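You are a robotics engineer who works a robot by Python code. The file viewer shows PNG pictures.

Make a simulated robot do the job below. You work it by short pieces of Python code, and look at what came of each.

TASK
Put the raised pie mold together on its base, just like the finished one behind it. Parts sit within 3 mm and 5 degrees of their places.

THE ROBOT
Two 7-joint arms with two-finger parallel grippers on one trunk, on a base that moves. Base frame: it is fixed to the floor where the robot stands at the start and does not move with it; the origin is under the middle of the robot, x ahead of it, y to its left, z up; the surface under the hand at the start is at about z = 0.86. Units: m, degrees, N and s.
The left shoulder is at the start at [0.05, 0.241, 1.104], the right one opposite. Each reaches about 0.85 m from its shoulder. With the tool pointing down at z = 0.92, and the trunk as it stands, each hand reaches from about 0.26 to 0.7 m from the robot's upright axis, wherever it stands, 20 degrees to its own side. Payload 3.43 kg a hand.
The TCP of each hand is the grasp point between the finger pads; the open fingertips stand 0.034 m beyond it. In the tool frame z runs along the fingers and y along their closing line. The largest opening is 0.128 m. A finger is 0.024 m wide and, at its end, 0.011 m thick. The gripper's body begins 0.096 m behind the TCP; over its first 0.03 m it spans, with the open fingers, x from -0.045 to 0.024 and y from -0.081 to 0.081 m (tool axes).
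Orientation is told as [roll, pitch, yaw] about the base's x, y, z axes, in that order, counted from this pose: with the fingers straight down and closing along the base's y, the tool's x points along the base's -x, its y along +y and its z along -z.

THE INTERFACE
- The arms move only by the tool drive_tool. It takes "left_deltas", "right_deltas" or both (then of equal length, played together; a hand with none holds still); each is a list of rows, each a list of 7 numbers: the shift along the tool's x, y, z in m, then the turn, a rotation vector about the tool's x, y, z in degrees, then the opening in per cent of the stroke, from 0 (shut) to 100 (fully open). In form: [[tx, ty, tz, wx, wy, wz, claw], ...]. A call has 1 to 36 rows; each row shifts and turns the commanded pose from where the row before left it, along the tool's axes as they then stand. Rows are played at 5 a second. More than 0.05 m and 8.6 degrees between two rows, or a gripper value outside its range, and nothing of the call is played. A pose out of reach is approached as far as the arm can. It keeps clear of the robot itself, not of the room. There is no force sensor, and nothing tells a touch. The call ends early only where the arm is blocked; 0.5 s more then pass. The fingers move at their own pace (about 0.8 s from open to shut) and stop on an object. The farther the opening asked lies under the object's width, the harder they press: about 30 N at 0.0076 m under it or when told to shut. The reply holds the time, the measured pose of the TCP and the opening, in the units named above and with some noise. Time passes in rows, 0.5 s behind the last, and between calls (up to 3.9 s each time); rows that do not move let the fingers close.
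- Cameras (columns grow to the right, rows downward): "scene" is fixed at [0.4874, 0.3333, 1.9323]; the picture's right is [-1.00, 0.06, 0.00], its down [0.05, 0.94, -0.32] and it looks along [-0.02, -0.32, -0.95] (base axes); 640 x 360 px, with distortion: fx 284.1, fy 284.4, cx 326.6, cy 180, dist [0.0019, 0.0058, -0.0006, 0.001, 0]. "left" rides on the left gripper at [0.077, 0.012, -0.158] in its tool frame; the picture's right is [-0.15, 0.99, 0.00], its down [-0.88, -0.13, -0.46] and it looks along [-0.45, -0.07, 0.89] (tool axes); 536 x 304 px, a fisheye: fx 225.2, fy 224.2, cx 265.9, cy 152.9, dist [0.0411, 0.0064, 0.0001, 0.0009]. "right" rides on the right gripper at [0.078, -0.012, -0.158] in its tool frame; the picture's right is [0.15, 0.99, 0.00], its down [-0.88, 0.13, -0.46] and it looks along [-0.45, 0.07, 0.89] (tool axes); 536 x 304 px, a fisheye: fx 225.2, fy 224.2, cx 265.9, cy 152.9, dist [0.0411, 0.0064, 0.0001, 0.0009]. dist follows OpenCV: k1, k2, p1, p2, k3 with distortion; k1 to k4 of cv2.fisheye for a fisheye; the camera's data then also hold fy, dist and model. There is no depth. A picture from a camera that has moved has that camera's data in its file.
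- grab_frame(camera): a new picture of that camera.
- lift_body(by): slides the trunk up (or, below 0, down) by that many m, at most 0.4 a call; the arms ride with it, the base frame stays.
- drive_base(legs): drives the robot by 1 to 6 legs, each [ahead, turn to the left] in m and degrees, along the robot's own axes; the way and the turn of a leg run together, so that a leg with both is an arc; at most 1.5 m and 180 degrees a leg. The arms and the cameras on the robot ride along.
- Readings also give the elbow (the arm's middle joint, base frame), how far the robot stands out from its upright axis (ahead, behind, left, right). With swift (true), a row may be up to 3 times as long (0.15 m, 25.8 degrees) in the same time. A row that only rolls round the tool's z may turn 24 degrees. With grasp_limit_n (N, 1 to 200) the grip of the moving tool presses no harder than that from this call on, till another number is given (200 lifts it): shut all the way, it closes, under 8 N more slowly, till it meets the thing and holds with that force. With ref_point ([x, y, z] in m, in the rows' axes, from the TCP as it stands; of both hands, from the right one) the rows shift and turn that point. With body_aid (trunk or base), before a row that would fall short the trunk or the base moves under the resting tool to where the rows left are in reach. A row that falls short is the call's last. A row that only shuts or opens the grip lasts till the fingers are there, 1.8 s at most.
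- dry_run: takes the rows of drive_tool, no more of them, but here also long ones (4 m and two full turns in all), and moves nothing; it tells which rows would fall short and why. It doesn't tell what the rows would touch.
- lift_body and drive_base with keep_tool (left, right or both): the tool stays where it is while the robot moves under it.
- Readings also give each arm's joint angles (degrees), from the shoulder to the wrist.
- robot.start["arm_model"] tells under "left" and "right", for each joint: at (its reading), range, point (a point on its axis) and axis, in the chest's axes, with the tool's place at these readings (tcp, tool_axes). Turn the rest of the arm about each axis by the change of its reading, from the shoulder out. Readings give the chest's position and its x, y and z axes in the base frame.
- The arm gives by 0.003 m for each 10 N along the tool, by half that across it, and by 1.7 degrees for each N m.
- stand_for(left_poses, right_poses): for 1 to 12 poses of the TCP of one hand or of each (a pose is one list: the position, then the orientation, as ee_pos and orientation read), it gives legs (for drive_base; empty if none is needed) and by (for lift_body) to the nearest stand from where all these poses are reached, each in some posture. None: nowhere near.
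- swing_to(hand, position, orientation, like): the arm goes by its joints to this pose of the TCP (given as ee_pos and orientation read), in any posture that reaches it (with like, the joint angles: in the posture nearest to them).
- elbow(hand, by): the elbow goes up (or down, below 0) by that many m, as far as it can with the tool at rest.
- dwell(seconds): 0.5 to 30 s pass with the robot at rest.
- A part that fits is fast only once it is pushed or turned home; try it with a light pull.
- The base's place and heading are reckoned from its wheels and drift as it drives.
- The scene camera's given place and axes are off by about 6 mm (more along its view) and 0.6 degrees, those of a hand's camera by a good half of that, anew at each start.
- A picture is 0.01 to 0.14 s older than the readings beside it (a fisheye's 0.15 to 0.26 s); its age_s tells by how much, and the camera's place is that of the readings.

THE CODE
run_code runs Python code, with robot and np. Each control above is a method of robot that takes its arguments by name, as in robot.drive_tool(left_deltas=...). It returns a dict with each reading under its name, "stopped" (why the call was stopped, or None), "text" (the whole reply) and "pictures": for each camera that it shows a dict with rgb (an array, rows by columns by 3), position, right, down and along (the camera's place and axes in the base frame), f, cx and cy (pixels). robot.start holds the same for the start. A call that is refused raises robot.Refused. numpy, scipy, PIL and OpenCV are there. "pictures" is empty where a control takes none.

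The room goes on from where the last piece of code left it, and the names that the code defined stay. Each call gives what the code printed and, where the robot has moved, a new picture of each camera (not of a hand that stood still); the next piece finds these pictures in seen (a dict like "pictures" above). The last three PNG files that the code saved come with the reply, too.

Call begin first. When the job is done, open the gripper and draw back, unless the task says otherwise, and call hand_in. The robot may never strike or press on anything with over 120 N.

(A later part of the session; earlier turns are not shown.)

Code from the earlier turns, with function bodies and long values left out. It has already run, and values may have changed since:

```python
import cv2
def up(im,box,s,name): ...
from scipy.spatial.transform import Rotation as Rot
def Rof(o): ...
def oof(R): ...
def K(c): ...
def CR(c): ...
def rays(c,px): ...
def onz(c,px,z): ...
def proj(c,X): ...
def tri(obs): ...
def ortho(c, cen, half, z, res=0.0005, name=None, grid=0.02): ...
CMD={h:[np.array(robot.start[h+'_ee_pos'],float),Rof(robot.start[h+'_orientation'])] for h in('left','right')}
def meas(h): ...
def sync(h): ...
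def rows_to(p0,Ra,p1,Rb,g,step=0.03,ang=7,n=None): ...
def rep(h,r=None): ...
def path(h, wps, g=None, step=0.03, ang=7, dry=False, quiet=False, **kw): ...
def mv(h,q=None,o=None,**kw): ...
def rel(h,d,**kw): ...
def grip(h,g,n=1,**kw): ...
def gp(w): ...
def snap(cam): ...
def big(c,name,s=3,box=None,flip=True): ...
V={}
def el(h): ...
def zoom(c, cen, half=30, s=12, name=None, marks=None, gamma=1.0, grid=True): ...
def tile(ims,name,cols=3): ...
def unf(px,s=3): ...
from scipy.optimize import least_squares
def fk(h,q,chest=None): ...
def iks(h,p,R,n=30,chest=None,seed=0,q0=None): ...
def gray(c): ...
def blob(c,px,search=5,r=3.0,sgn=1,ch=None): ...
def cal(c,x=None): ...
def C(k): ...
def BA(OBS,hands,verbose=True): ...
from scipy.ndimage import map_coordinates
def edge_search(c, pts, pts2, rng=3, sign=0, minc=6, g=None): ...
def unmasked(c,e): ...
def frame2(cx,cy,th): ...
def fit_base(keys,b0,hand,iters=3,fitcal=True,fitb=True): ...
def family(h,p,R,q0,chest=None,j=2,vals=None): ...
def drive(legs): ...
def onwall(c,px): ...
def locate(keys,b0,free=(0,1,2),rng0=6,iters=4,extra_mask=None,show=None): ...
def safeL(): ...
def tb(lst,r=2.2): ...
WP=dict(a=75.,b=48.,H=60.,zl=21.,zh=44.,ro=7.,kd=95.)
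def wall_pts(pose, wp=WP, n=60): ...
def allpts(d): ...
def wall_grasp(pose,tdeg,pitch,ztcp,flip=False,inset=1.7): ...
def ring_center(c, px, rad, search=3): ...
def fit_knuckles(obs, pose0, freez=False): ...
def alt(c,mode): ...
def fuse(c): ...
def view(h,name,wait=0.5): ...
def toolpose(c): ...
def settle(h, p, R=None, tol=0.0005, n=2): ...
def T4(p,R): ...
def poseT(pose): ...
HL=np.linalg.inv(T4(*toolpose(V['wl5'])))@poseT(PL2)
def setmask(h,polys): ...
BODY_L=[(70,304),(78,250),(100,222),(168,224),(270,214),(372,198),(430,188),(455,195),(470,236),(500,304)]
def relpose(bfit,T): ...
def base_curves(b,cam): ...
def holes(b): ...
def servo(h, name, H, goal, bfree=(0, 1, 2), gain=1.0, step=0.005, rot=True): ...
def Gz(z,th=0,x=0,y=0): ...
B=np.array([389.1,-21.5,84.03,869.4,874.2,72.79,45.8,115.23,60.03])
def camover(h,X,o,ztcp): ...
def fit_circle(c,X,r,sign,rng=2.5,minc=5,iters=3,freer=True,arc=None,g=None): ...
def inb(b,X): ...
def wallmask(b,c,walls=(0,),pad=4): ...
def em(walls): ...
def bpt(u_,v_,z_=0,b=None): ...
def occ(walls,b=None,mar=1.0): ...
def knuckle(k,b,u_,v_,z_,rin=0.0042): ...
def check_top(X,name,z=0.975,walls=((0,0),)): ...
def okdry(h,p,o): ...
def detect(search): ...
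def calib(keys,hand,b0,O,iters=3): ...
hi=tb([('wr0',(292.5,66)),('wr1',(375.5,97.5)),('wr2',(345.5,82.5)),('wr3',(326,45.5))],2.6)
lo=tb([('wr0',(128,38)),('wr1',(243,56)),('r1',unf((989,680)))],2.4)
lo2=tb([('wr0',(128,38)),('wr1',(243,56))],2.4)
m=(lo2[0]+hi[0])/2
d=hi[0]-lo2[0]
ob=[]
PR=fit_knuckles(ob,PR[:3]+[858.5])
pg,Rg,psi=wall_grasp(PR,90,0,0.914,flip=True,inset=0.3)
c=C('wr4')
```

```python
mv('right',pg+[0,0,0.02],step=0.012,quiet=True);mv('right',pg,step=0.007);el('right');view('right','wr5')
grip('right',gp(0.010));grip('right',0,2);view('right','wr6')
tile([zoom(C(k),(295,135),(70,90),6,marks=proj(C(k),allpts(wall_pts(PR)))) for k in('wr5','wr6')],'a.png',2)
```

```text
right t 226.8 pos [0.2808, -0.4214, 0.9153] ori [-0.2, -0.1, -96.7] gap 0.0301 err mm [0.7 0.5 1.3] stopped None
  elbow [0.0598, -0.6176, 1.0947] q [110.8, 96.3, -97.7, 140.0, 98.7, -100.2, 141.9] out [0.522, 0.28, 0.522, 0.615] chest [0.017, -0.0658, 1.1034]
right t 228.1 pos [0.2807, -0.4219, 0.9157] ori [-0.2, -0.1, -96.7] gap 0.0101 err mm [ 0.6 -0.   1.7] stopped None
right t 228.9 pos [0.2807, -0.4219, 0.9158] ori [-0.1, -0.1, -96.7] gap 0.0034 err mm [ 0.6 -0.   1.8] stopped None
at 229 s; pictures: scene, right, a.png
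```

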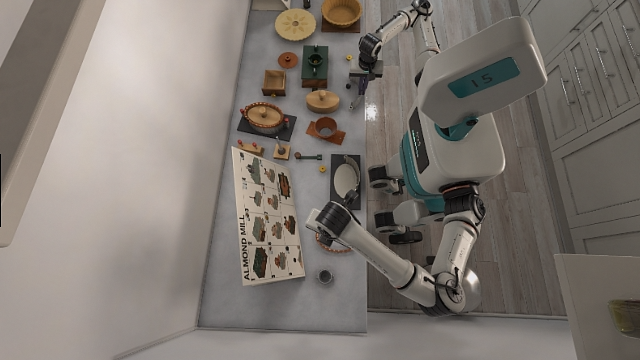

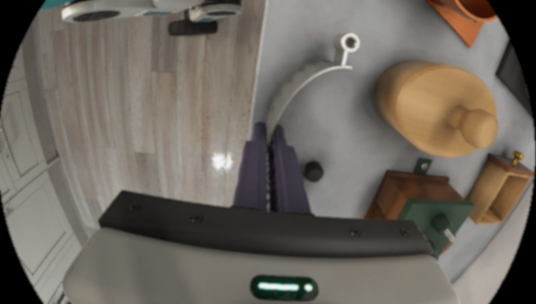

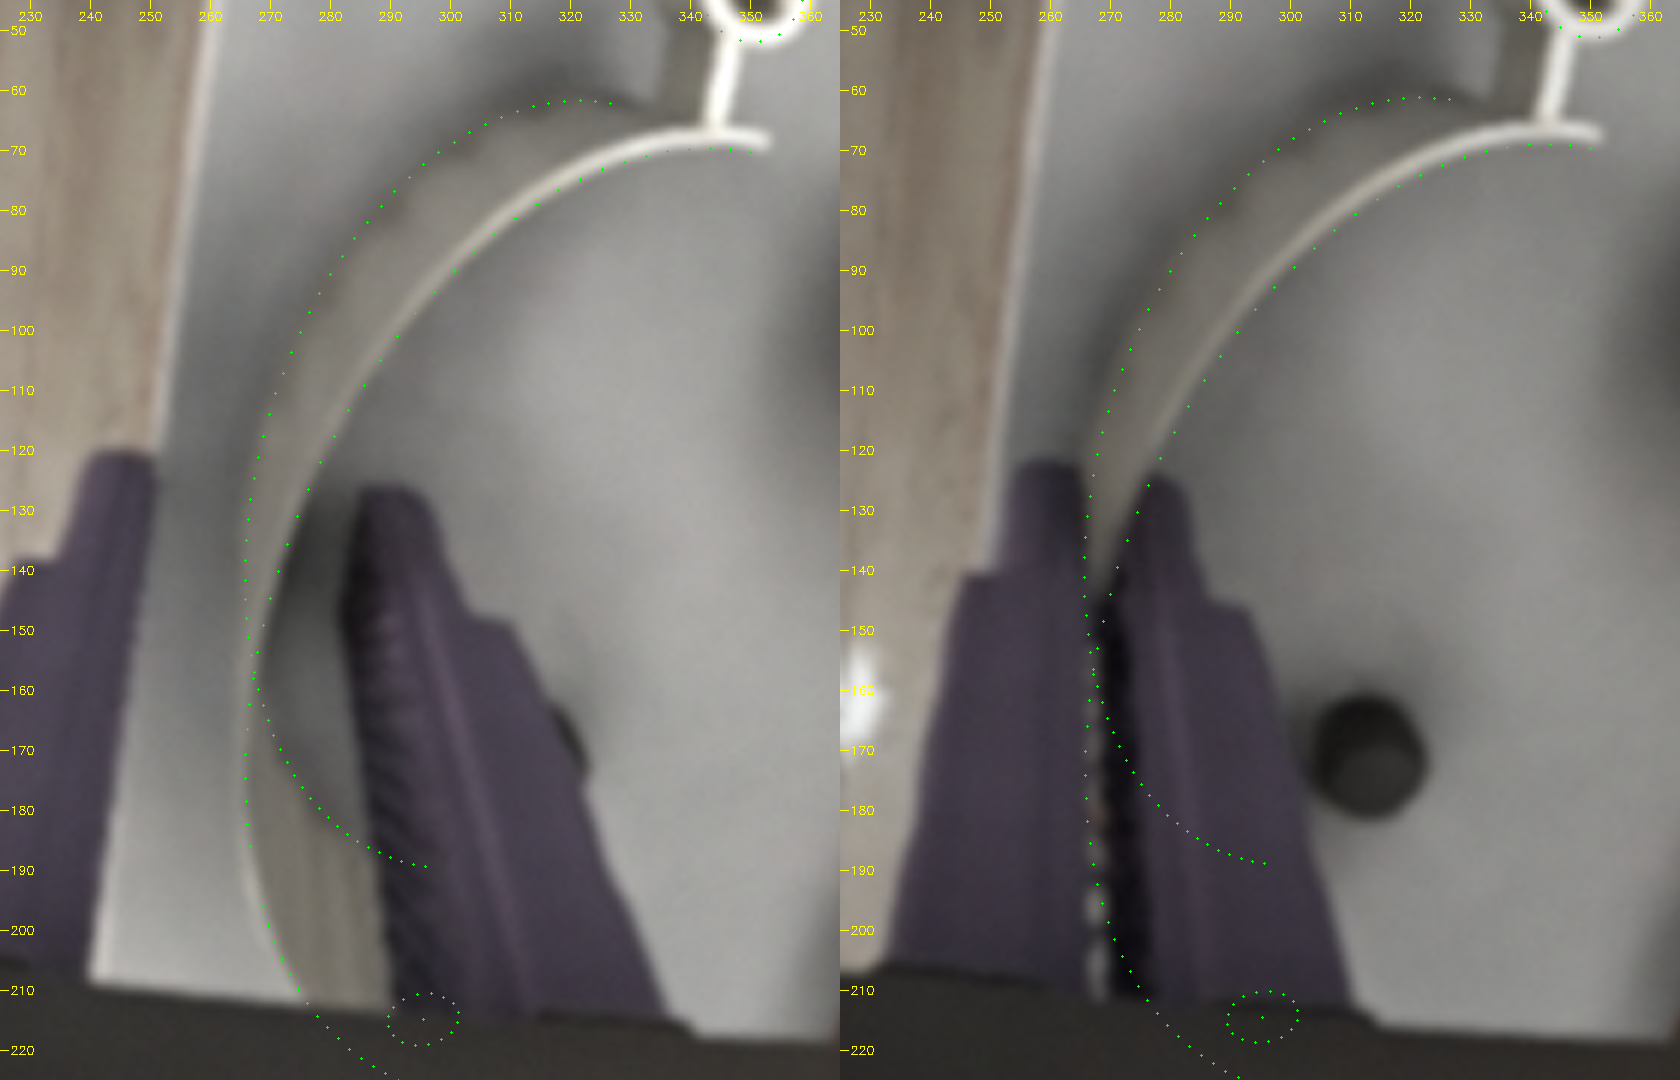

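```python
def ridge(c,pts,rng=3):
    g=cv2.GaussianBlur(gray(c),(0,0),0.7);t=np.gradient(pts,axis=0);t/=np.linalg.norm(t,axis=1)[:,None];n=np.c_[-t[:,1],t[:,0]]
    s=np.arange(-rng,rng+.01,0.1);Q=pts[:,None]+n[:,None]*s[None,:,None]
    d2=-(cv2.GaussianBlur(g,(0,0),2.0)-g)
    prof=map_coordinates(d2,[Q[...,1],Q[...,0]],order=3,mode='nearest');j=prof.argmax(1)
    return pts+n*s[j][:,None],n,(prof.max(1)>2)&(j>0)&(j<len(s)-1)
def fit_wall(k,pose0,trange=(95,172),ends=('kh',)):
    c=C(k);pose=np.array(pose0,float);wp=dict(WP,a=76.2,b=49.2)
    tt=np.degrees(np.linspace(0.03,np.pi-0.03,90));sel=(tt>trange[0])&(tt<trange[1])
    for it in range(3):
        d=wall_pts(pose,wp,90);e,n,ok=ridge(c,proj(c,d['top']));ok&=sel
        K_={q:fit_circle(c,d[q],0.0076,-1,2.5,freer=False)[0] for q in ends}
        def f(z):
            d=wall_pts([*z,pose[3]],wp,90)
            return np.r_[((proj(c,d['top'])-e)*n).sum(1)[ok],np.concatenate([(d[q]-K_[q])[:2]*3e3 for q in ends])]
        s=least_squares(f,pose[:3],loss='soft_l1',f_scale=0.4);pose[:3]=s.x
    print(k,np.round(pose,2),ok.sum(),np.sqrt(np.mean(s.fun**2)).round(2));return pose
for k in('wr3','wr4'): fit_wall(k,PR,(40,172))
p5=fit_wall('wr5',PR,(108,172));p6=fit_wall('wr6',PR,(108,172))
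for k,p in(('wr5',p5),('wr6',p6)):
    H=np.linalg.inv(T4(*toolpose(V[k])))@poseT(p);print(H[:3,3]*1e3,Rot.from_matrix(H[:3,:3]).as_euler('xyz',degrees=True))
HR=H
rel('right',[0,0,0.02],step=0.005,quiet=True);rel('right',[0.01,0,0.08],step=0.02);el('right');view('right','wr7')
print(blob(V['wr6'],(350,42),3,4.5)[0],blob(V['wr7'],(350,42),3,4.5)[0])
```

```text
wr3 [ 328.31 -427.02   83.04  858.5 ] 66 0.54
wr4 [ 328.56 -427.54   83.01  858.5 ] 65 0.47
wr5 [ 328.43 -427.43   82.71  858.5 ] 32 0.21
wr6 [ 327.69 -427.33   82.77  858.5 ] 32 0.23
[ 0.2055 48.5355 56.3135] [179.8978   0.0675   0.6299]
[ 0.7298 47.596  56.4602] [179.9991   0.0674   0.5649]
right t 231.9 pos [0.2913, -0.4232, 1.0148] ori [-0.2, -0.1, -96.7] gap 0.0034 err mm [ 1.2 -1.3  0.8] stopped None
  elbow [0.1053, -0.6145, 1.1232] q [118.2, 87.5, -84.3, 130.6, 114.7, -114.3, 145.8] out [0.523, 0.28, 0.522, 0.613] chest [0.0171, -0.0658, 1.1033]
[350.0018  41.8593] [350.1807  41.7862]
at 232 s; pictures: scene, right
```

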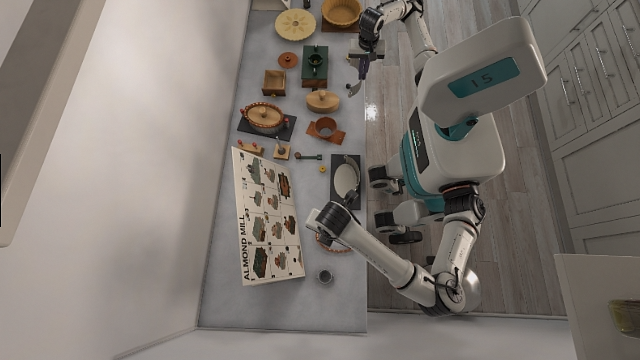

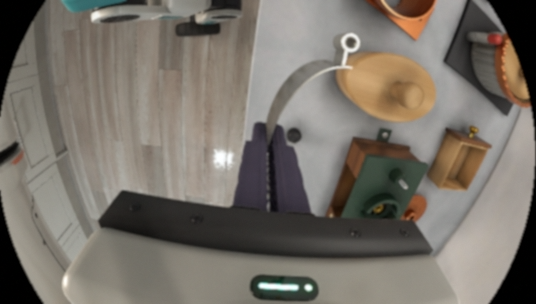

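```python
print(tri([(C('wr3'),(428,105)),(C('wr6'),(484,130)),(C('wr7'),(411,96))]))
def rot_about(H,pt,deg):
    T=T4(np.array(pt),np.eye(3));return H@T@Gz(0,deg)@np.linalg.inv(T)
HR=rot_about(HR,[0.095,0,0],0.4)
def target(H,goal,b=None):
    b=B if b is None else b;T=poseT(b[:4])@goal@np.linalg.inv(H);return T[:3,3],T[:3,:3]
p,R=target(HR,Gz(0,180,0,-20));print(p,oof(R))
for q,o in[([0.34,-0.40,1.025],[0,0,-90]),([0.38,-0.25,1.035],[0,0,-60]),([0.42,-0.12,1.035],[0,0,0]),(p+[0,0,0.10],R)]:
    if not okdry('right',q,o): break
    mv('right',q,o,step=0.02,ang=6);el('right')
```

```text
(array([ 0.4487, -0.3782,  0.9562]), [array([1.4, 0.9]), array([-0.9,  0.7]), array([-0.7, -1.4])])
[ 0.457  -0.0286  0.9255] [-0.0016 -0.0674 84.2149]
right t 233.5 pos [0.3424, -0.3991, 1.027] ori [0.1, 0.0, -89.9] gap 0.0034 err mm [2.4 0.9 2. ] stopped None
  elbow [0.1515, -0.6028, 1.1417] q [115.5, 76.6, -84.4, 122.6, 112.4, -111.8, 141.0] out [0.522, 0.28, 0.522, 0.602] chest [0.017, -0.0658, 1.1033]
right t 235.6 pos [0.3811, -0.2484, 1.0362] ori [0.2, -0.3, -59.7] gap 0.0034 err mm [1.1 1.6 1.2] stopped None
  elbow [0.2771, -0.5159, 1.1925] q [113.0, 47.4, -83.3, 115.7, 114.7, -103.8, 132.5] out [0.523, 0.28, 0.522, 0.518] chest [0.0176, -0.0653, 1.1013]
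right t 237.9 pos [0.42, -0.1197, 1.0349] ori [0.2, 0.1, 0.4] gap 0.0034 err mm [ 0.   0.3 -0.1] stopped None
  elbow [0.3464, -0.4031, 1.201] q [109.6, 22.5, -82.7, 98.0, 110.5, -101.4, 78.8] out [0.523, 0.28, 0.523, 0.4] chest [0.0178, -0.0651, 1.1028]
right t 241.4 pos [0.4564, -0.0285, 1.0261] ori [-0.3, -0.1, 84.4] gap 0.0034 err mm [-0.6  0.1  0.6] stopped None
  elbow [0.3676, -0.3083, 1.1923] q [106.5, 4.4, -81.9, 77.2, 104.0, -102.3, -8.3] out [0.523, 0.28, 0.522, 0.305] chest [0.0191, -0.065, 1.1008]
at 241 s; pictures: scene, right
```

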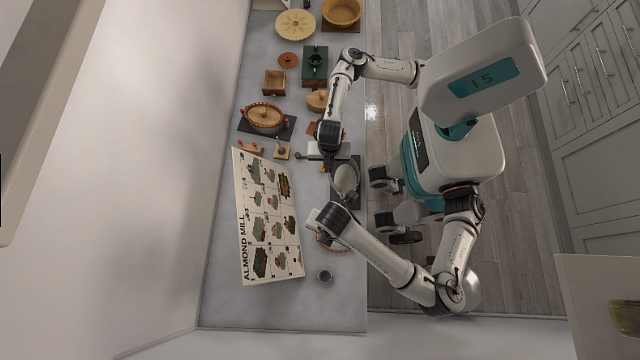

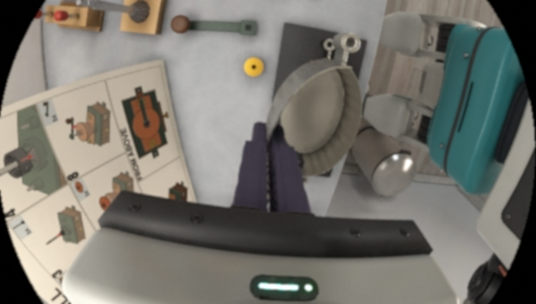

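```python
mv('right',p+[0,0,0.05],R,step=0.02,quiet=True);mv('right',p+[0,0,0.008],R,step=0.01);view('right','q0')
if okdry('left',[0.47,0.16,1.0],[0,0,5]): mv('left',[0.47,0.16,1.0],[0,0,5]);el('left');safeL()
view('left','q0l')
big(V['q0'],'a.png',flip=False);big(V['q0l'],'b.png',flip=False)
```

```text
right t 243.7 pos [0.4573, -0.0288, 0.9335] ori [0.1, 0.0, 84.4] gap 0.0034 err mm [ 0.3 -0.2  0. ] stopped None
left t 246.3 pos [0.4703, 0.1588, 0.9996] ori [0.3, -0.1, 4.7] gap 0.0001 err mm [ 0.3 -1.2 -0.4] stopped None
  elbow [0.2737, 0.3838, 1.2048] q [116.5, 45.0, -100.8, 99.1, -70.6, 95.3, -122.6] out [0.508, 0.28, 0.513, 0.309] chest [0.0158, -0.0645, 1.102]
at 247 s; pictures: scene, right, left, a.png, b.png
```

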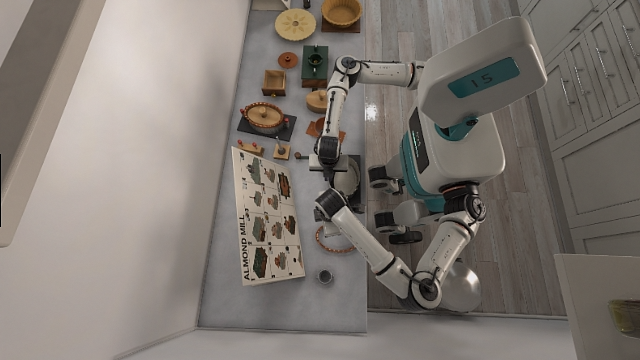

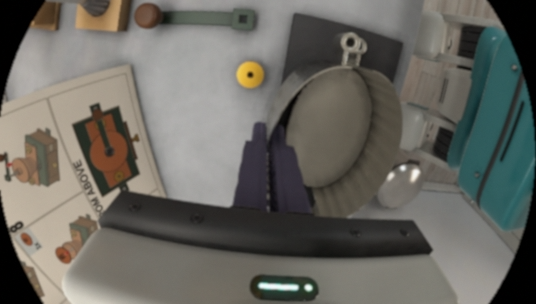

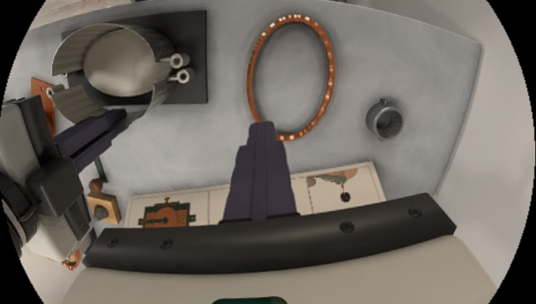

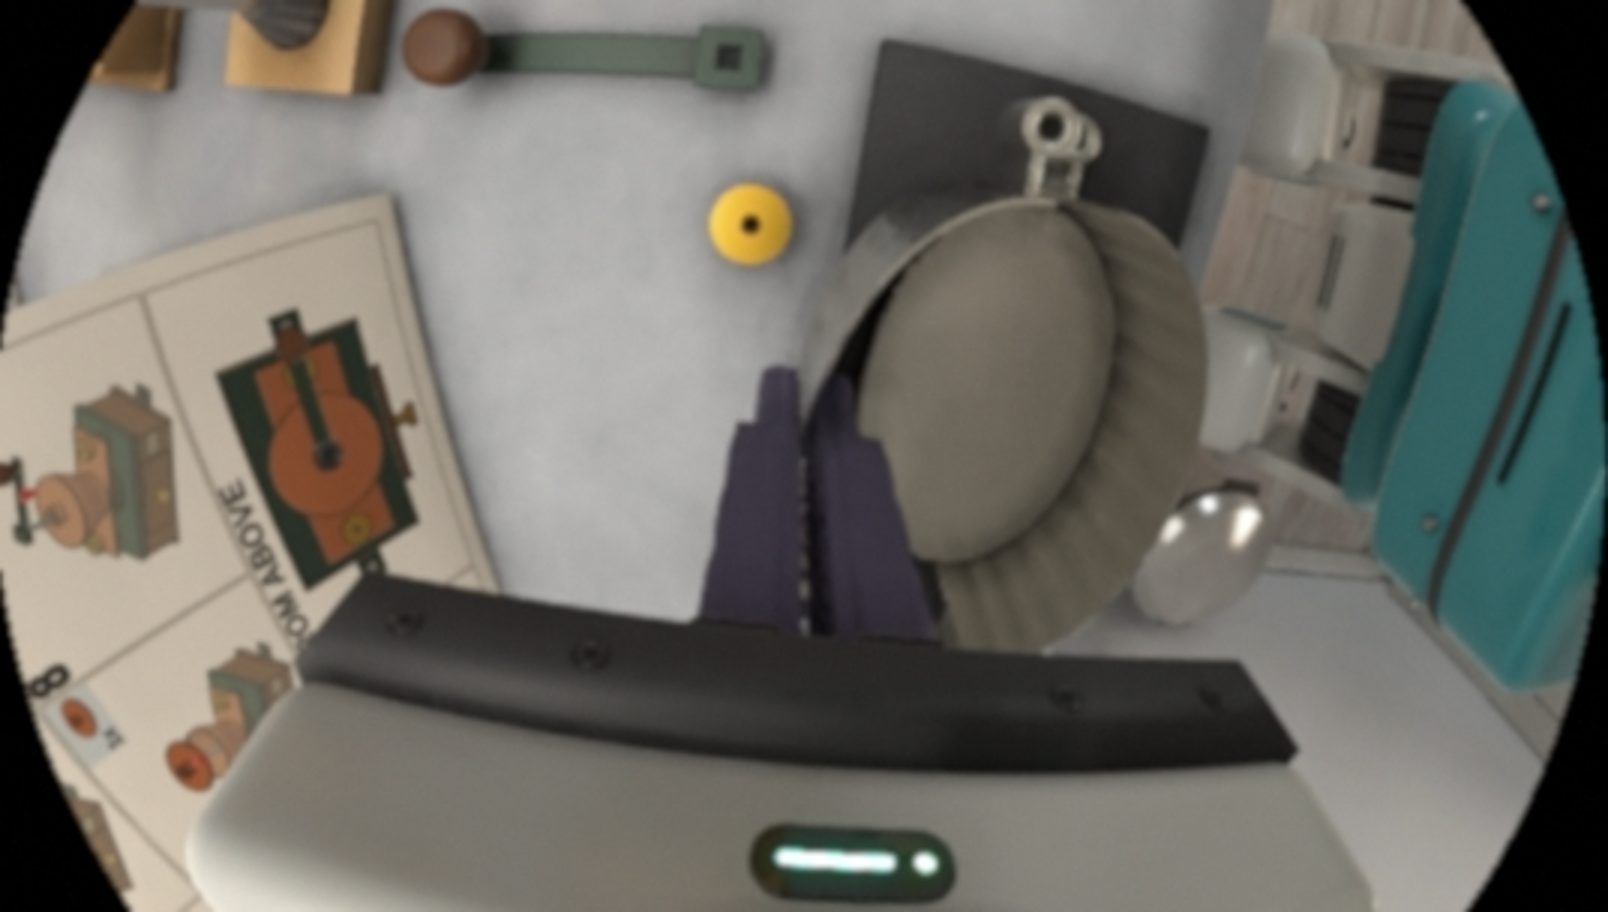

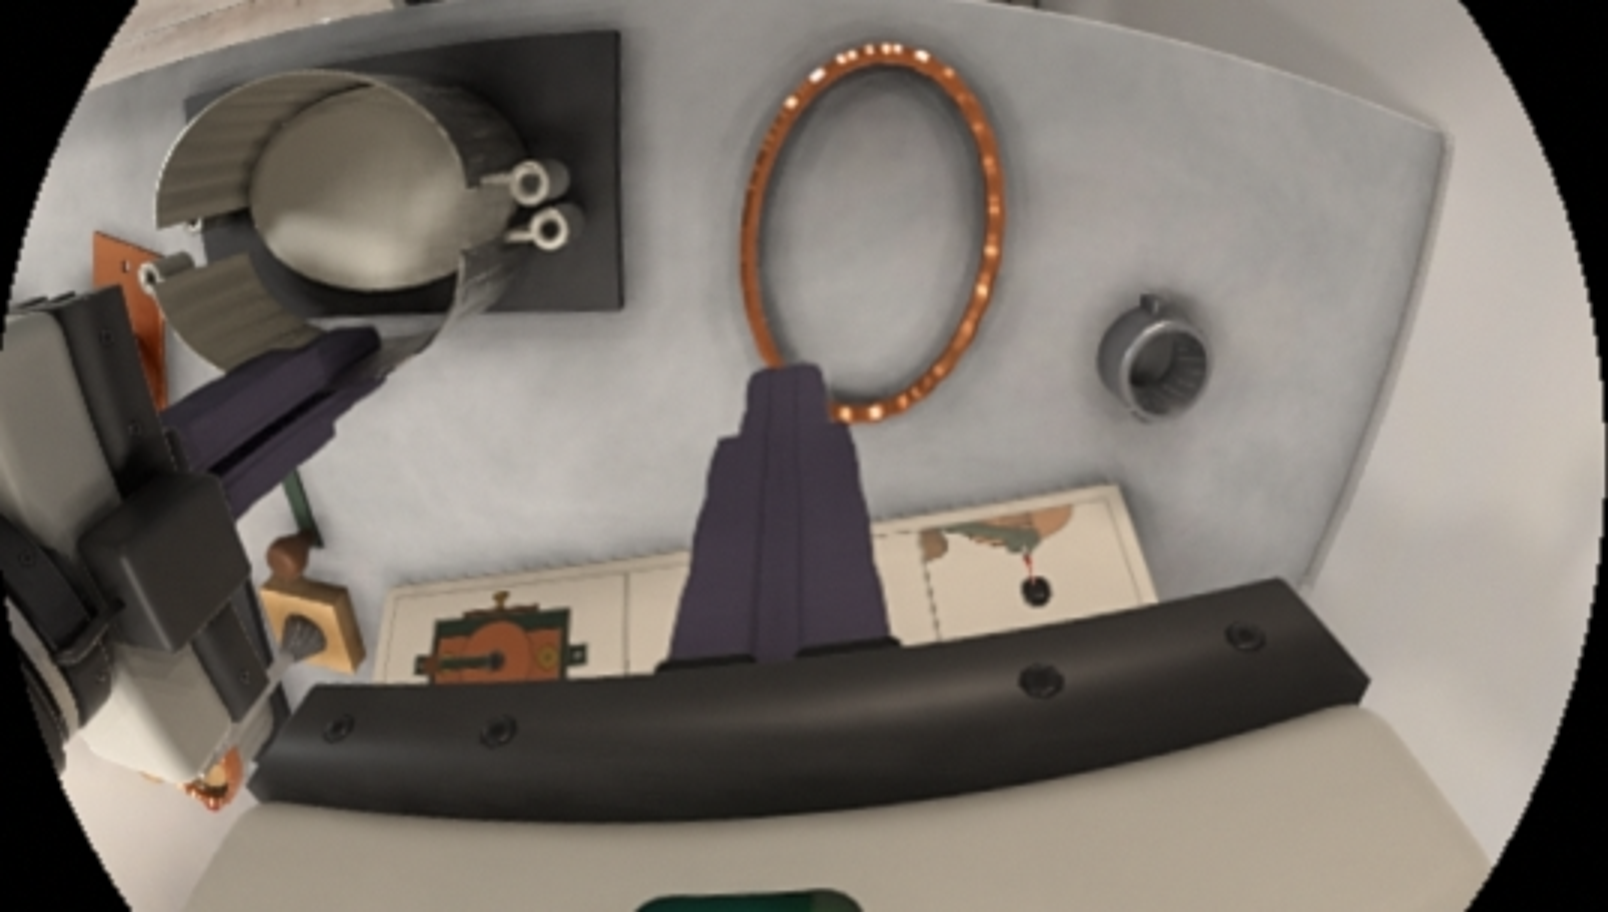

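```python
BODY_R=[(50,304),(85,212),(110,186),(167,197),(270,205),(357,210),(420,214),(440,247),(480,304)]
setmask('right',[BODY_R,[(248,116),(290,116),(320,215),(226,210)]])
setmask('left',[BODY_L,[(236,115),(284,115),(312,215),(208,225)],[(0,90),(45,90),(55,125),(130,100),(135,130),(90,180),(100,304),(0,304)]])
def state(kr_,kl_,dv,dz):
    walls=[(0,0),(180,dv)]
    b=locate([kr_],B,(0,1,2,3),extra_mask=occ(walls,mar=2),rng0=3)
    T=T4(*toolpose(V[kr_]))@HR;print('  R cam: high knuckle',inb(b,(T@[.095,0,.0485,1])[:3]),'low knuckle',inb(b,(T@[-.095,0,.024,1])[:3]),relpose(b,T)[1])
    if kl_:
        bl=locate([kl_],B,(0,1,2,3),extra_mask=occ(walls,mar=2),rng0=3)
        knuckle(kl_,bl,95.3,0.5,48.5)
        if dv>9: knuckle(kl_,bl,95,-dv,24+dz)
    return b,T
state('q0','q0l',20,8);
```

```text
['q0'] [388.98 -22.95  83.87 868.55 874.2 ] rms 0.12 n 50
  R cam: high knuckle [-93.85 -20.83  57.35] low knuckle [ 96.15 -19.74  32.87] [  -0.11    0.01 -179.69]
['q0l'] [391.22 -21.86  84.36 868.58 874.2 ] rms 0.28 n 79
   outer [94.29  0.29 48.5 ] 48 inner [94.79 -0.05 48.5 ] 3.8 48
   outer [ 94.89 -18.81  32.  ] 46 inner [ 95.28 -19.04  32.  ] 3.9 48
at 247 s; pictures: none, as the robot has not moved
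```

```python
HR=rot_about(HR,[0.095,0,0],0.33)
def servo2(h,b,T,goal,step=0.003,dzfix=None):
    G=poseT(b[:4])@goal;dR=G[:3,:3]@T[:3,:3].T
    Hm=HR if h=='right' else HL
    pt=(T@np.linalg.inv(Hm))[:3,3];d=G[:3,3]+dR@(pt-T[:3,3])-pt
    if dzfix is not None: d[2]=dzfix
    print('  move mm',np.round(d*1e3,2),'rot',np.round(np.degrees(Rot.from_matrix(dR).as_rotvec()),2))
    mv(h,CMD[h][0]+d,dR@CMD[h][1],step=step)
b,T=state('q0',None,20,8)
servo2('right',b,T,Gz(3,180,0,-18.5));view('right','q1');view('left','q1l');b,T=state('q1','q1l',18.5,3)
for i in range(4):
    rel('right',[0,0,-0.001]);view('right','q2');b,T=state('q2',None,18.5,1)
```

```text
['q0'] [388.98 -22.95  83.87 868.55 874.2 ] rms 0.12 n 50
  R cam: high knuckle [-93.85 -20.83  57.35] low knuckle [ 96.14 -18.65  32.88] [  -0.11    0.01 -179.36]
  move mm [-1.44 -1.55 -5.77] rot [-0.02 -0.11 -0.64]
right t 247.6 pos [0.457, -0.0306, 0.9278] ori [0.0, -0.1, 83.9] gap 0.0034 err mm [ 1.5 -0.4  0.1] stopped None
['q1'] [389.31 -22.65  83.93 868.79 874.2 ] rms 0.24 n 63
  R cam: high knuckle [-95.45 -18.76  51.14] low knuckle [ 94.56 -18.45  26.71] [  -0.05    0.02 -179.91]
['q1l'] [391.04 -22.24  84.24 868.74 874.2 ] rms 0.18 n 79
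   outer [94.83  0.39 48.5 ] 47 inner [95.28  0.16 48.5 ] 3.7 48
   outer [ 94.37 -18.28  27.  ] 46 inner [ 94.73 -18.54  27.  ] 3.7 48
right t 249.1 pos [0.4555, -0.0295, 0.9274] ori [0.0, -0.1, 83.9] gap 0.0034 err mm [-0.   0.7  0.7] stopped None
['q2'] [388.42 -23.07  83.96 868.69 874.2 ] rms 0.14 n 35
  R cam: high knuckle [-95.21 -18.13  51.19] low knuckle [ 94.79 -17.73  26.7 ] [  -0.05    0.   -179.89]
right t 250.0 pos [0.4551, -0.029, 0.9267] ori [0.0, -0.2, 83.8] gap 0.0034 err mm [-0.4  1.2  1. ] stopped None
['q2'] [389.01 -22.79  83.91 869.13 874.2 ] rms 0.17 n 49
  R cam: high knuckle [-95.29 -18.    49.47] low knuckle [ 94.71 -17.59  25.01] [  -0.02    0.01 -179.88]
right t 251.0 pos [0.4557, -0.03, 0.9252] ori [0.0, -0.1, 83.9] gap 0.0034 err mm [0.2 0.2 0.5] stopped None
['q2'] [389.1  -22.72  83.98 869.4  874.2 ] rms 0.19 n 57
  R cam: high knuckle [-95.33 -18.14  48.  ] low knuckle [ 94.68 -17.72  23.57] [  -0.06    0.02 -179.88]
right t 251.9 pos [0.4557, -0.0301, 0.9251] ori [0.0, -0.1, 83.9] gap 0.0034 err mm [0.2 0.1 1.4] stopped None
['q2'] [389.22 -22.72  84.04 869.34 874.2 ] rms 0.25 n 60
  R cam: high knuckle [-95.34 -18.21  47.56] low knuckle [ 94.67 -18.02  23.11] [  -0.06    0.01 -179.95]
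at 252 s; pictures: scene, right
```

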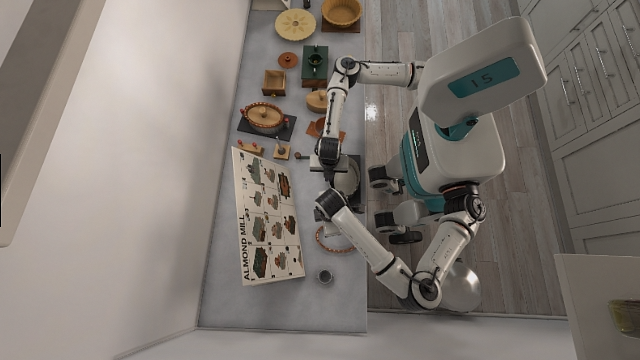

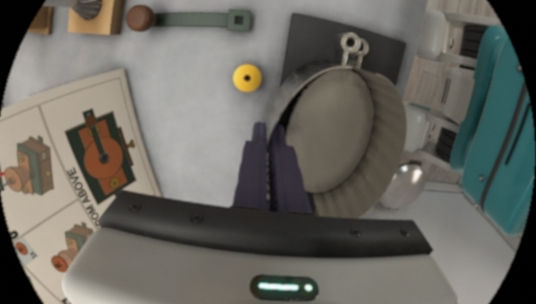

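```python
vv=frame2(0,0,B[2])[2];uu=frame2(0,0,B[2])[1]
rel('right',[0,0,0.0016])
view('left','q3l');ref=blob(V['q3l'],(176.5,60.5),3,3.2)[0];print(ref)
for i,(d,dv) in enumerate([(0.004,14),(0.004,10),(0.004,6)]):
    rel('right',vv*d,step=0.002);view('right','q4');view('left','q4l');b,T=state('q4','q4l',dv,0.5)
    now=blob(V['q4l'],ref,2,3.2)[0];print('   first half moved px',now-ref)
    if np.linalg.norm(now-ref)>1: break
tile([zoom(V['q4'],(345,55),35,10),zoom(V['q4l'],(175,65),35,10)],'a.png',2)
```

```text
right t 252.9 pos [0.4561, -0.0294, 0.9254] ori [0.0, -0.1, 83.9] gap 0.0034 err mm [0.6 0.8 0.1] stopped None
[176.195   60.5852]
right t 254.2 pos [0.4516, -0.0299, 0.926] ori [0.0, -0.1, 83.9] gap 0.0034 err mm [ 0.  -0.1  0.7] stopped None
['q4'] [389.11 -23.18  83.99 868.63 874.2 ] rms 0.18 n 49
  R cam: high knuckle [-95.48 -14.37  49.26] low knuckle [ 94.53 -14.08  24.81] [  -0.01    0.01 -179.92]
['q4l'] [391.25 -21.87  84.4  868.86 874.2 ] rms 0.34 n 77
   outer [94.36  1.2  48.5 ] 47 inner [94.92  0.89 48.5 ] 3.7 48
   outer [ 93.74 -13.91  24.5 ] 44 inner [ 94.05 -14.11  24.5 ] 3.8 48
   first half moved px [ 0.0858 -0.3172]
right t 255.9 pos [0.4483, -0.0301, 0.9265] ori [0.0, -0.1, 83.8] gap 0.0034 err mm [ 0.7 -0.8  1.2] stopped None
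['q4'] [387.74 -23.35  83.97 868.51 874.2 ] rms 0.13 n 29
  R cam: high knuckle [-95.38 -11.49  50.26] low knuckle [ 94.62 -11.51  25.8 ] [ -0.03   0.01 179.99]
['q4l'] [391.1  -21.99  84.28 869.16 874.2 ] rms 0.19 n 77
   outer [95.24  0.65 48.5 ] 25 inner [93.56 -0.51 48.5 ] 5.4 20
   outer [ 93.86 -10.32  24.5 ] 45 inner [ 94.06 -10.42  24.5 ] 4.1 48
Traceback (most recent call last):
  File "code70", line 7, in <module>
    now=blob(V['q4l'],ref,2,3.2)[0];print('   first half moved px',now-ref)
                                                                   ~~~^~~~
TypeError: unsupported operand type(s) for -: 'NoneType' and 'float'
at 257 s; pictures: scene, right
```

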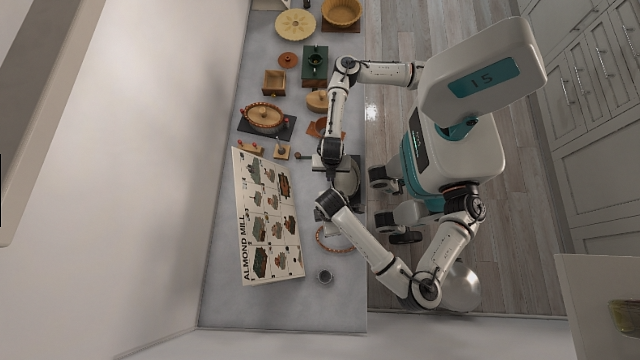

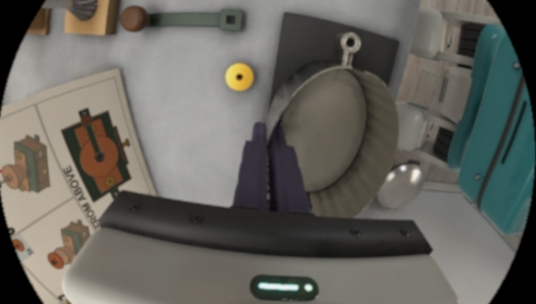

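```python
tile([zoom(V[k],(165,62),(50,42),8,gamma=0.8) for k in('q3l','q4l')]+[zoom(V[k],(350,62),(50,42),8,gamma=0.8) for k in('q2','q4')],'a.png',2)
```

```text
at 257 s; pictures: a.png
```

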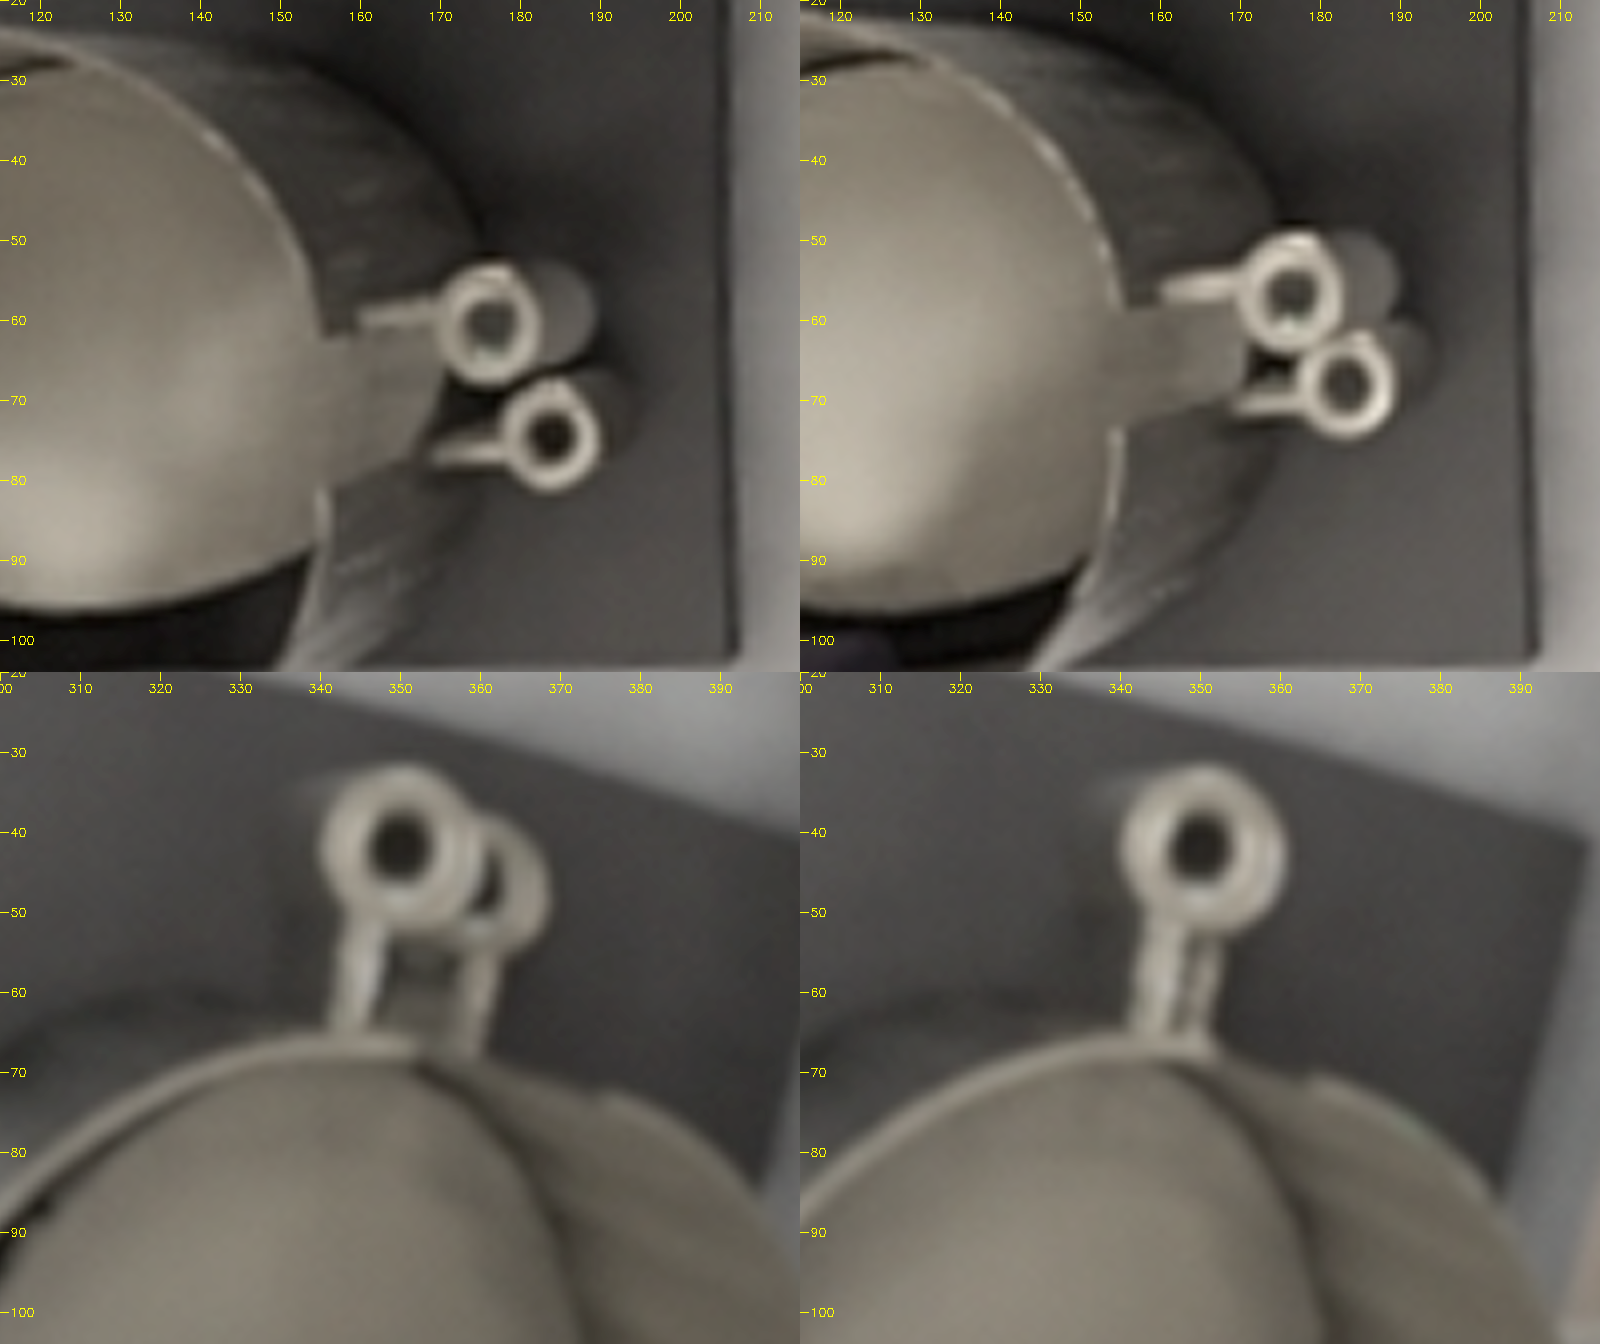

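```python
rel('right',-vv*0.003,step=0.002)
q=CMD['right'][0].copy();q[2]=0.9235;mv('right',q)
view('left','q5l');ref=blob(V['q5l'],(176.3,56.5),3,3.2)[0];print(ref)
for i,(d,dv) in enumerate([(0.003,11),(0.003,8)]):
    rel('right',vv*d,step=0.0015);view('right','q4');view('left','q4l');b,T=state('q4',None,dv,0)
    now=blob(V['q4l'],ref,3,3.2)[0];print('   first half moved px',None if now is None else now-ref)
    if now is None or np.linalg.norm(now-ref)>0.8: break
tile([zoom(V[k],(165,62),(50,42),8,gamma=0.8) for k in('q5l','q4l')]+[zoom(V[k],(350,62),(50,42),8,gamma=0.8) for k in('q4',)],'a.png',2)
```

```text
right t 257.6 pos [0.451, -0.0292, 0.9268] ori [0.1, -0.1, 83.9] gap 0.0034 err mm [0.4 0.5 1.5] stopped None
right t 258.2 pos [0.4503, -0.0292, 0.9246] ori [0.0, -0.1, 83.9] gap 0.0034 err mm [-0.3  0.5  1.1] stopped None
[176.4106  56.7588]
right t 259.4 pos [0.4474, -0.0304, 0.9252] ori [0.0, -0.1, 83.8] gap 0.0034 err mm [-0.2 -1.1  1.7] stopped None
['q4'] [387.67 -24.16  84.17 868.08 874.2 ] rms 0.11 n 32
  R cam: high knuckle [-95.18 -10.87  48.54] low knuckle [ 94.84 -10.97  24.2 ] [  0.04   0.05 179.97]
   first half moved px [0.085  0.1214]
right t 261.2 pos [0.4443, -0.0283, 0.9255] ori [-0.1, -0.2, 84.0] gap 0.0034 err mm [-0.3  0.7  2. ] stopped None
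['q4'] [387.96 -22.69  84.15 868.65 874.2 ] rms 0.11 n 23
  R cam: high knuckle [-95.42  -7.83  48.2 ] low knuckle [94.62 -7.94 24.  ] [  0.06   0.09 179.97]
   first half moved px [0.0881 0.2036]
at 262 s; pictures: scene, right, a.png
```

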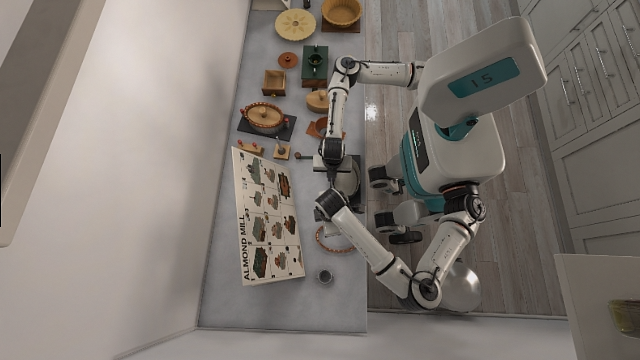

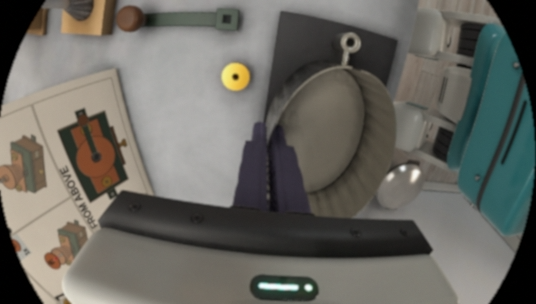

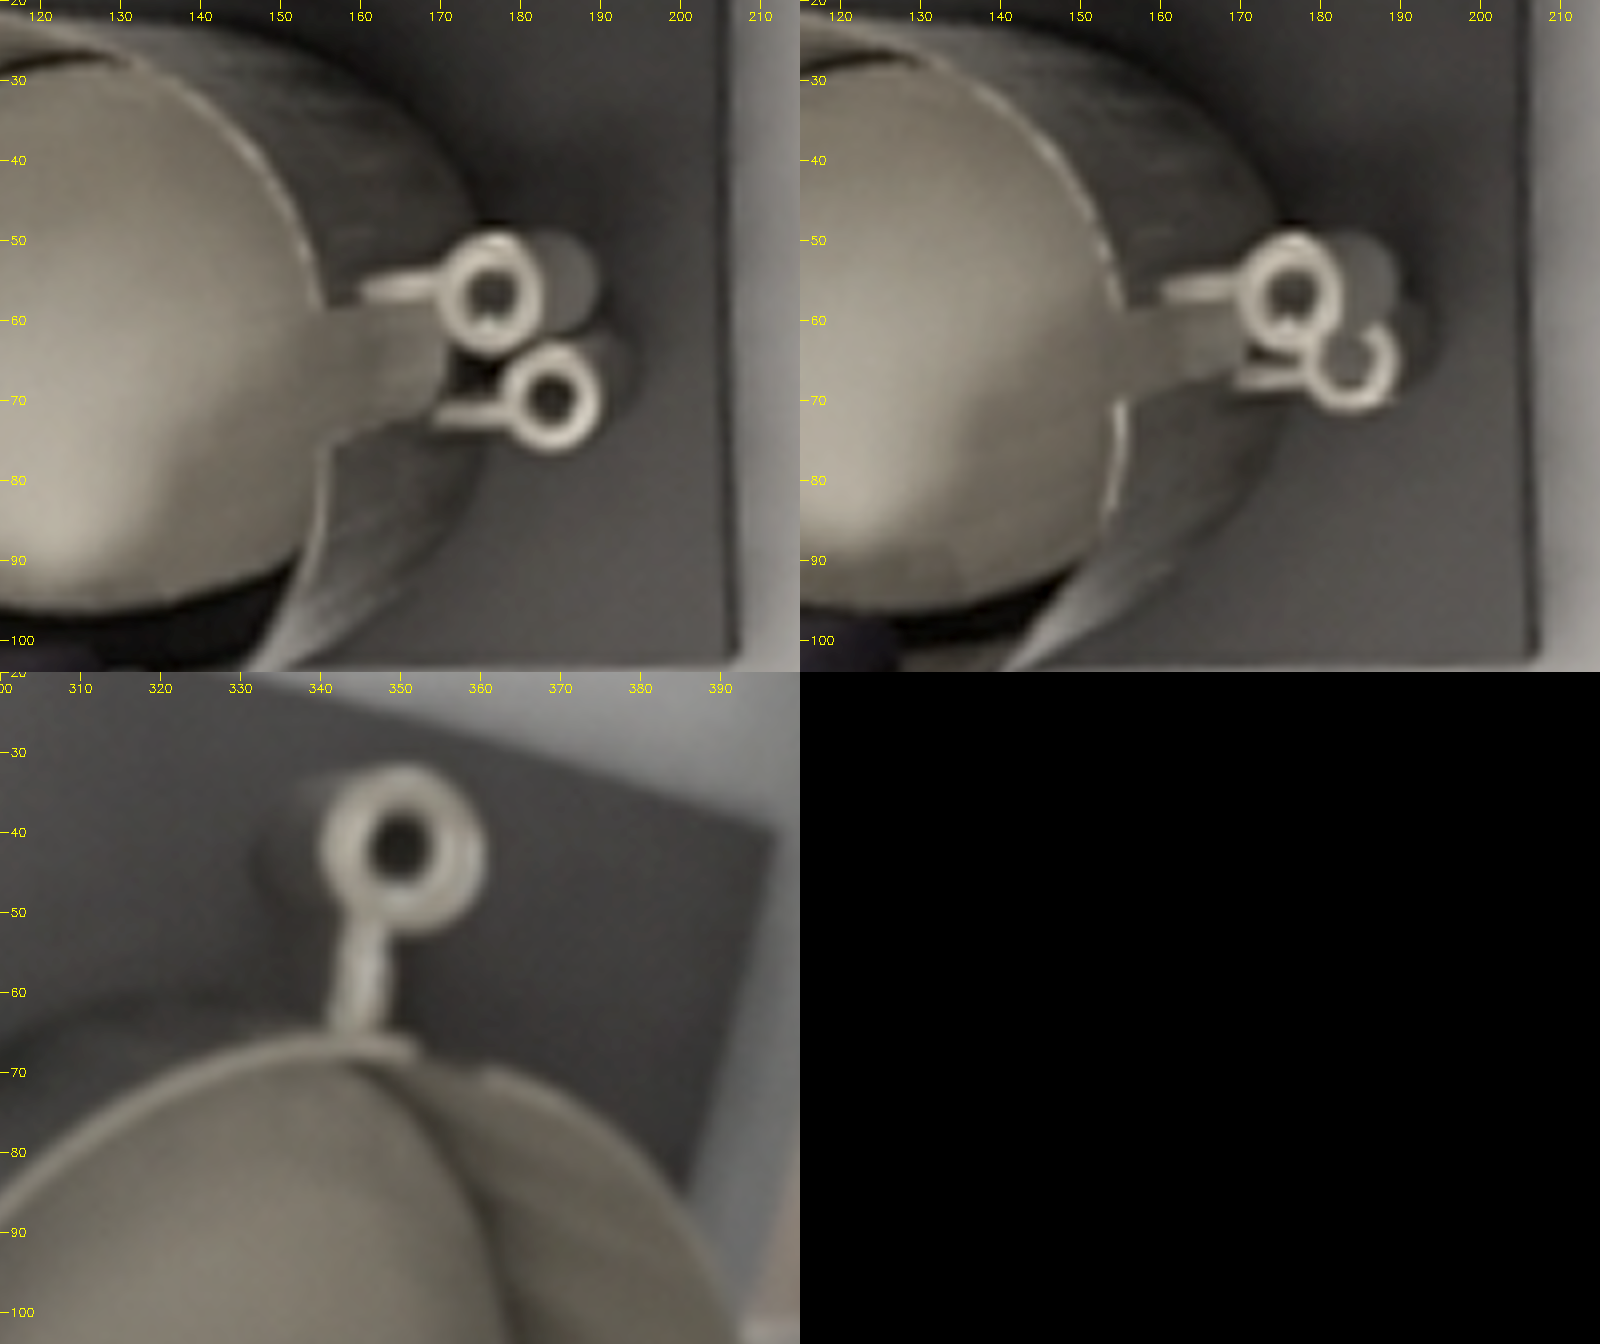

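```python
for i,(d,dv) in enumerate([(0.003,5),(0.0025,2.5),(0.0015,1)]):
    rel('right',vv*d,step=0.0015);view('right','q4');view('left','q4l');b,T=state('q4',None,dv,0)
    now=blob(V['q4l'],ref,3,3.2)[0];print('   first half moved px',None if now is None else now-ref)
    if now is None or np.linalg.norm(now-ref)>1.2: break
c=C('q4')
tile([zoom(V['q4l'],(165,62),(50,42),8,gamma=0.8),zoom(V['q4'],(330,85),(100,84),4,gamma=0.8,marks=np.vstack([proj(c,X) for X,N,sg in base_curves(b,c)]))],'a.png',2)
```

```text
right t 263.0 pos [0.4411, -0.0284, 0.9247] ori [-0.1, -0.2, 84.0] gap 0.0034 err mm [-0.5  0.3  1.2] stopped None
['q4'] [389.4  -22.27  84.05 868.83 874.2 ] rms 0.18 n 68
  R cam: high knuckle [-95.7   -3.37  47.33] low knuckle [94.33 -3.17 23.04] [   0.      0.06 -179.94]
   first half moved px [0.0428 0.1779]
right t 264.6 pos [0.439, -0.028, 0.9254] ori [0.1, -0.1, 83.8] gap 0.0034 err mm [-0.1  0.5  1.9] stopped None
['q4'] [388.8  -22.91  84.03 869.86 874.2 ] rms 0.14 n 54
  R cam: high knuckle [-95.73  -1.2   47.44] low knuckle [94.29 -1.11 23.14] [  -0.07    0.06 -179.98]
   first half moved px [0.0561 0.1841]
right t 265.9 pos [0.4374, -0.0289, 0.9245] ori [0.0, -0.1, 83.9] gap 0.0034 err mm [-0.2 -0.6  1. ] stopped None
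['q4'] [388.62 -23.19  84.08 869.02 874.2 ] rms 0.13 n 49
  R cam: high knuckle [-95.74  -0.26  47.55] low knuckle [94.27 -0.28 23.14] [  0.01   0.03 179.99]
   first half moved px [0.0663 0.1626]
at 267 s; pictures: scene, right, a.png
```

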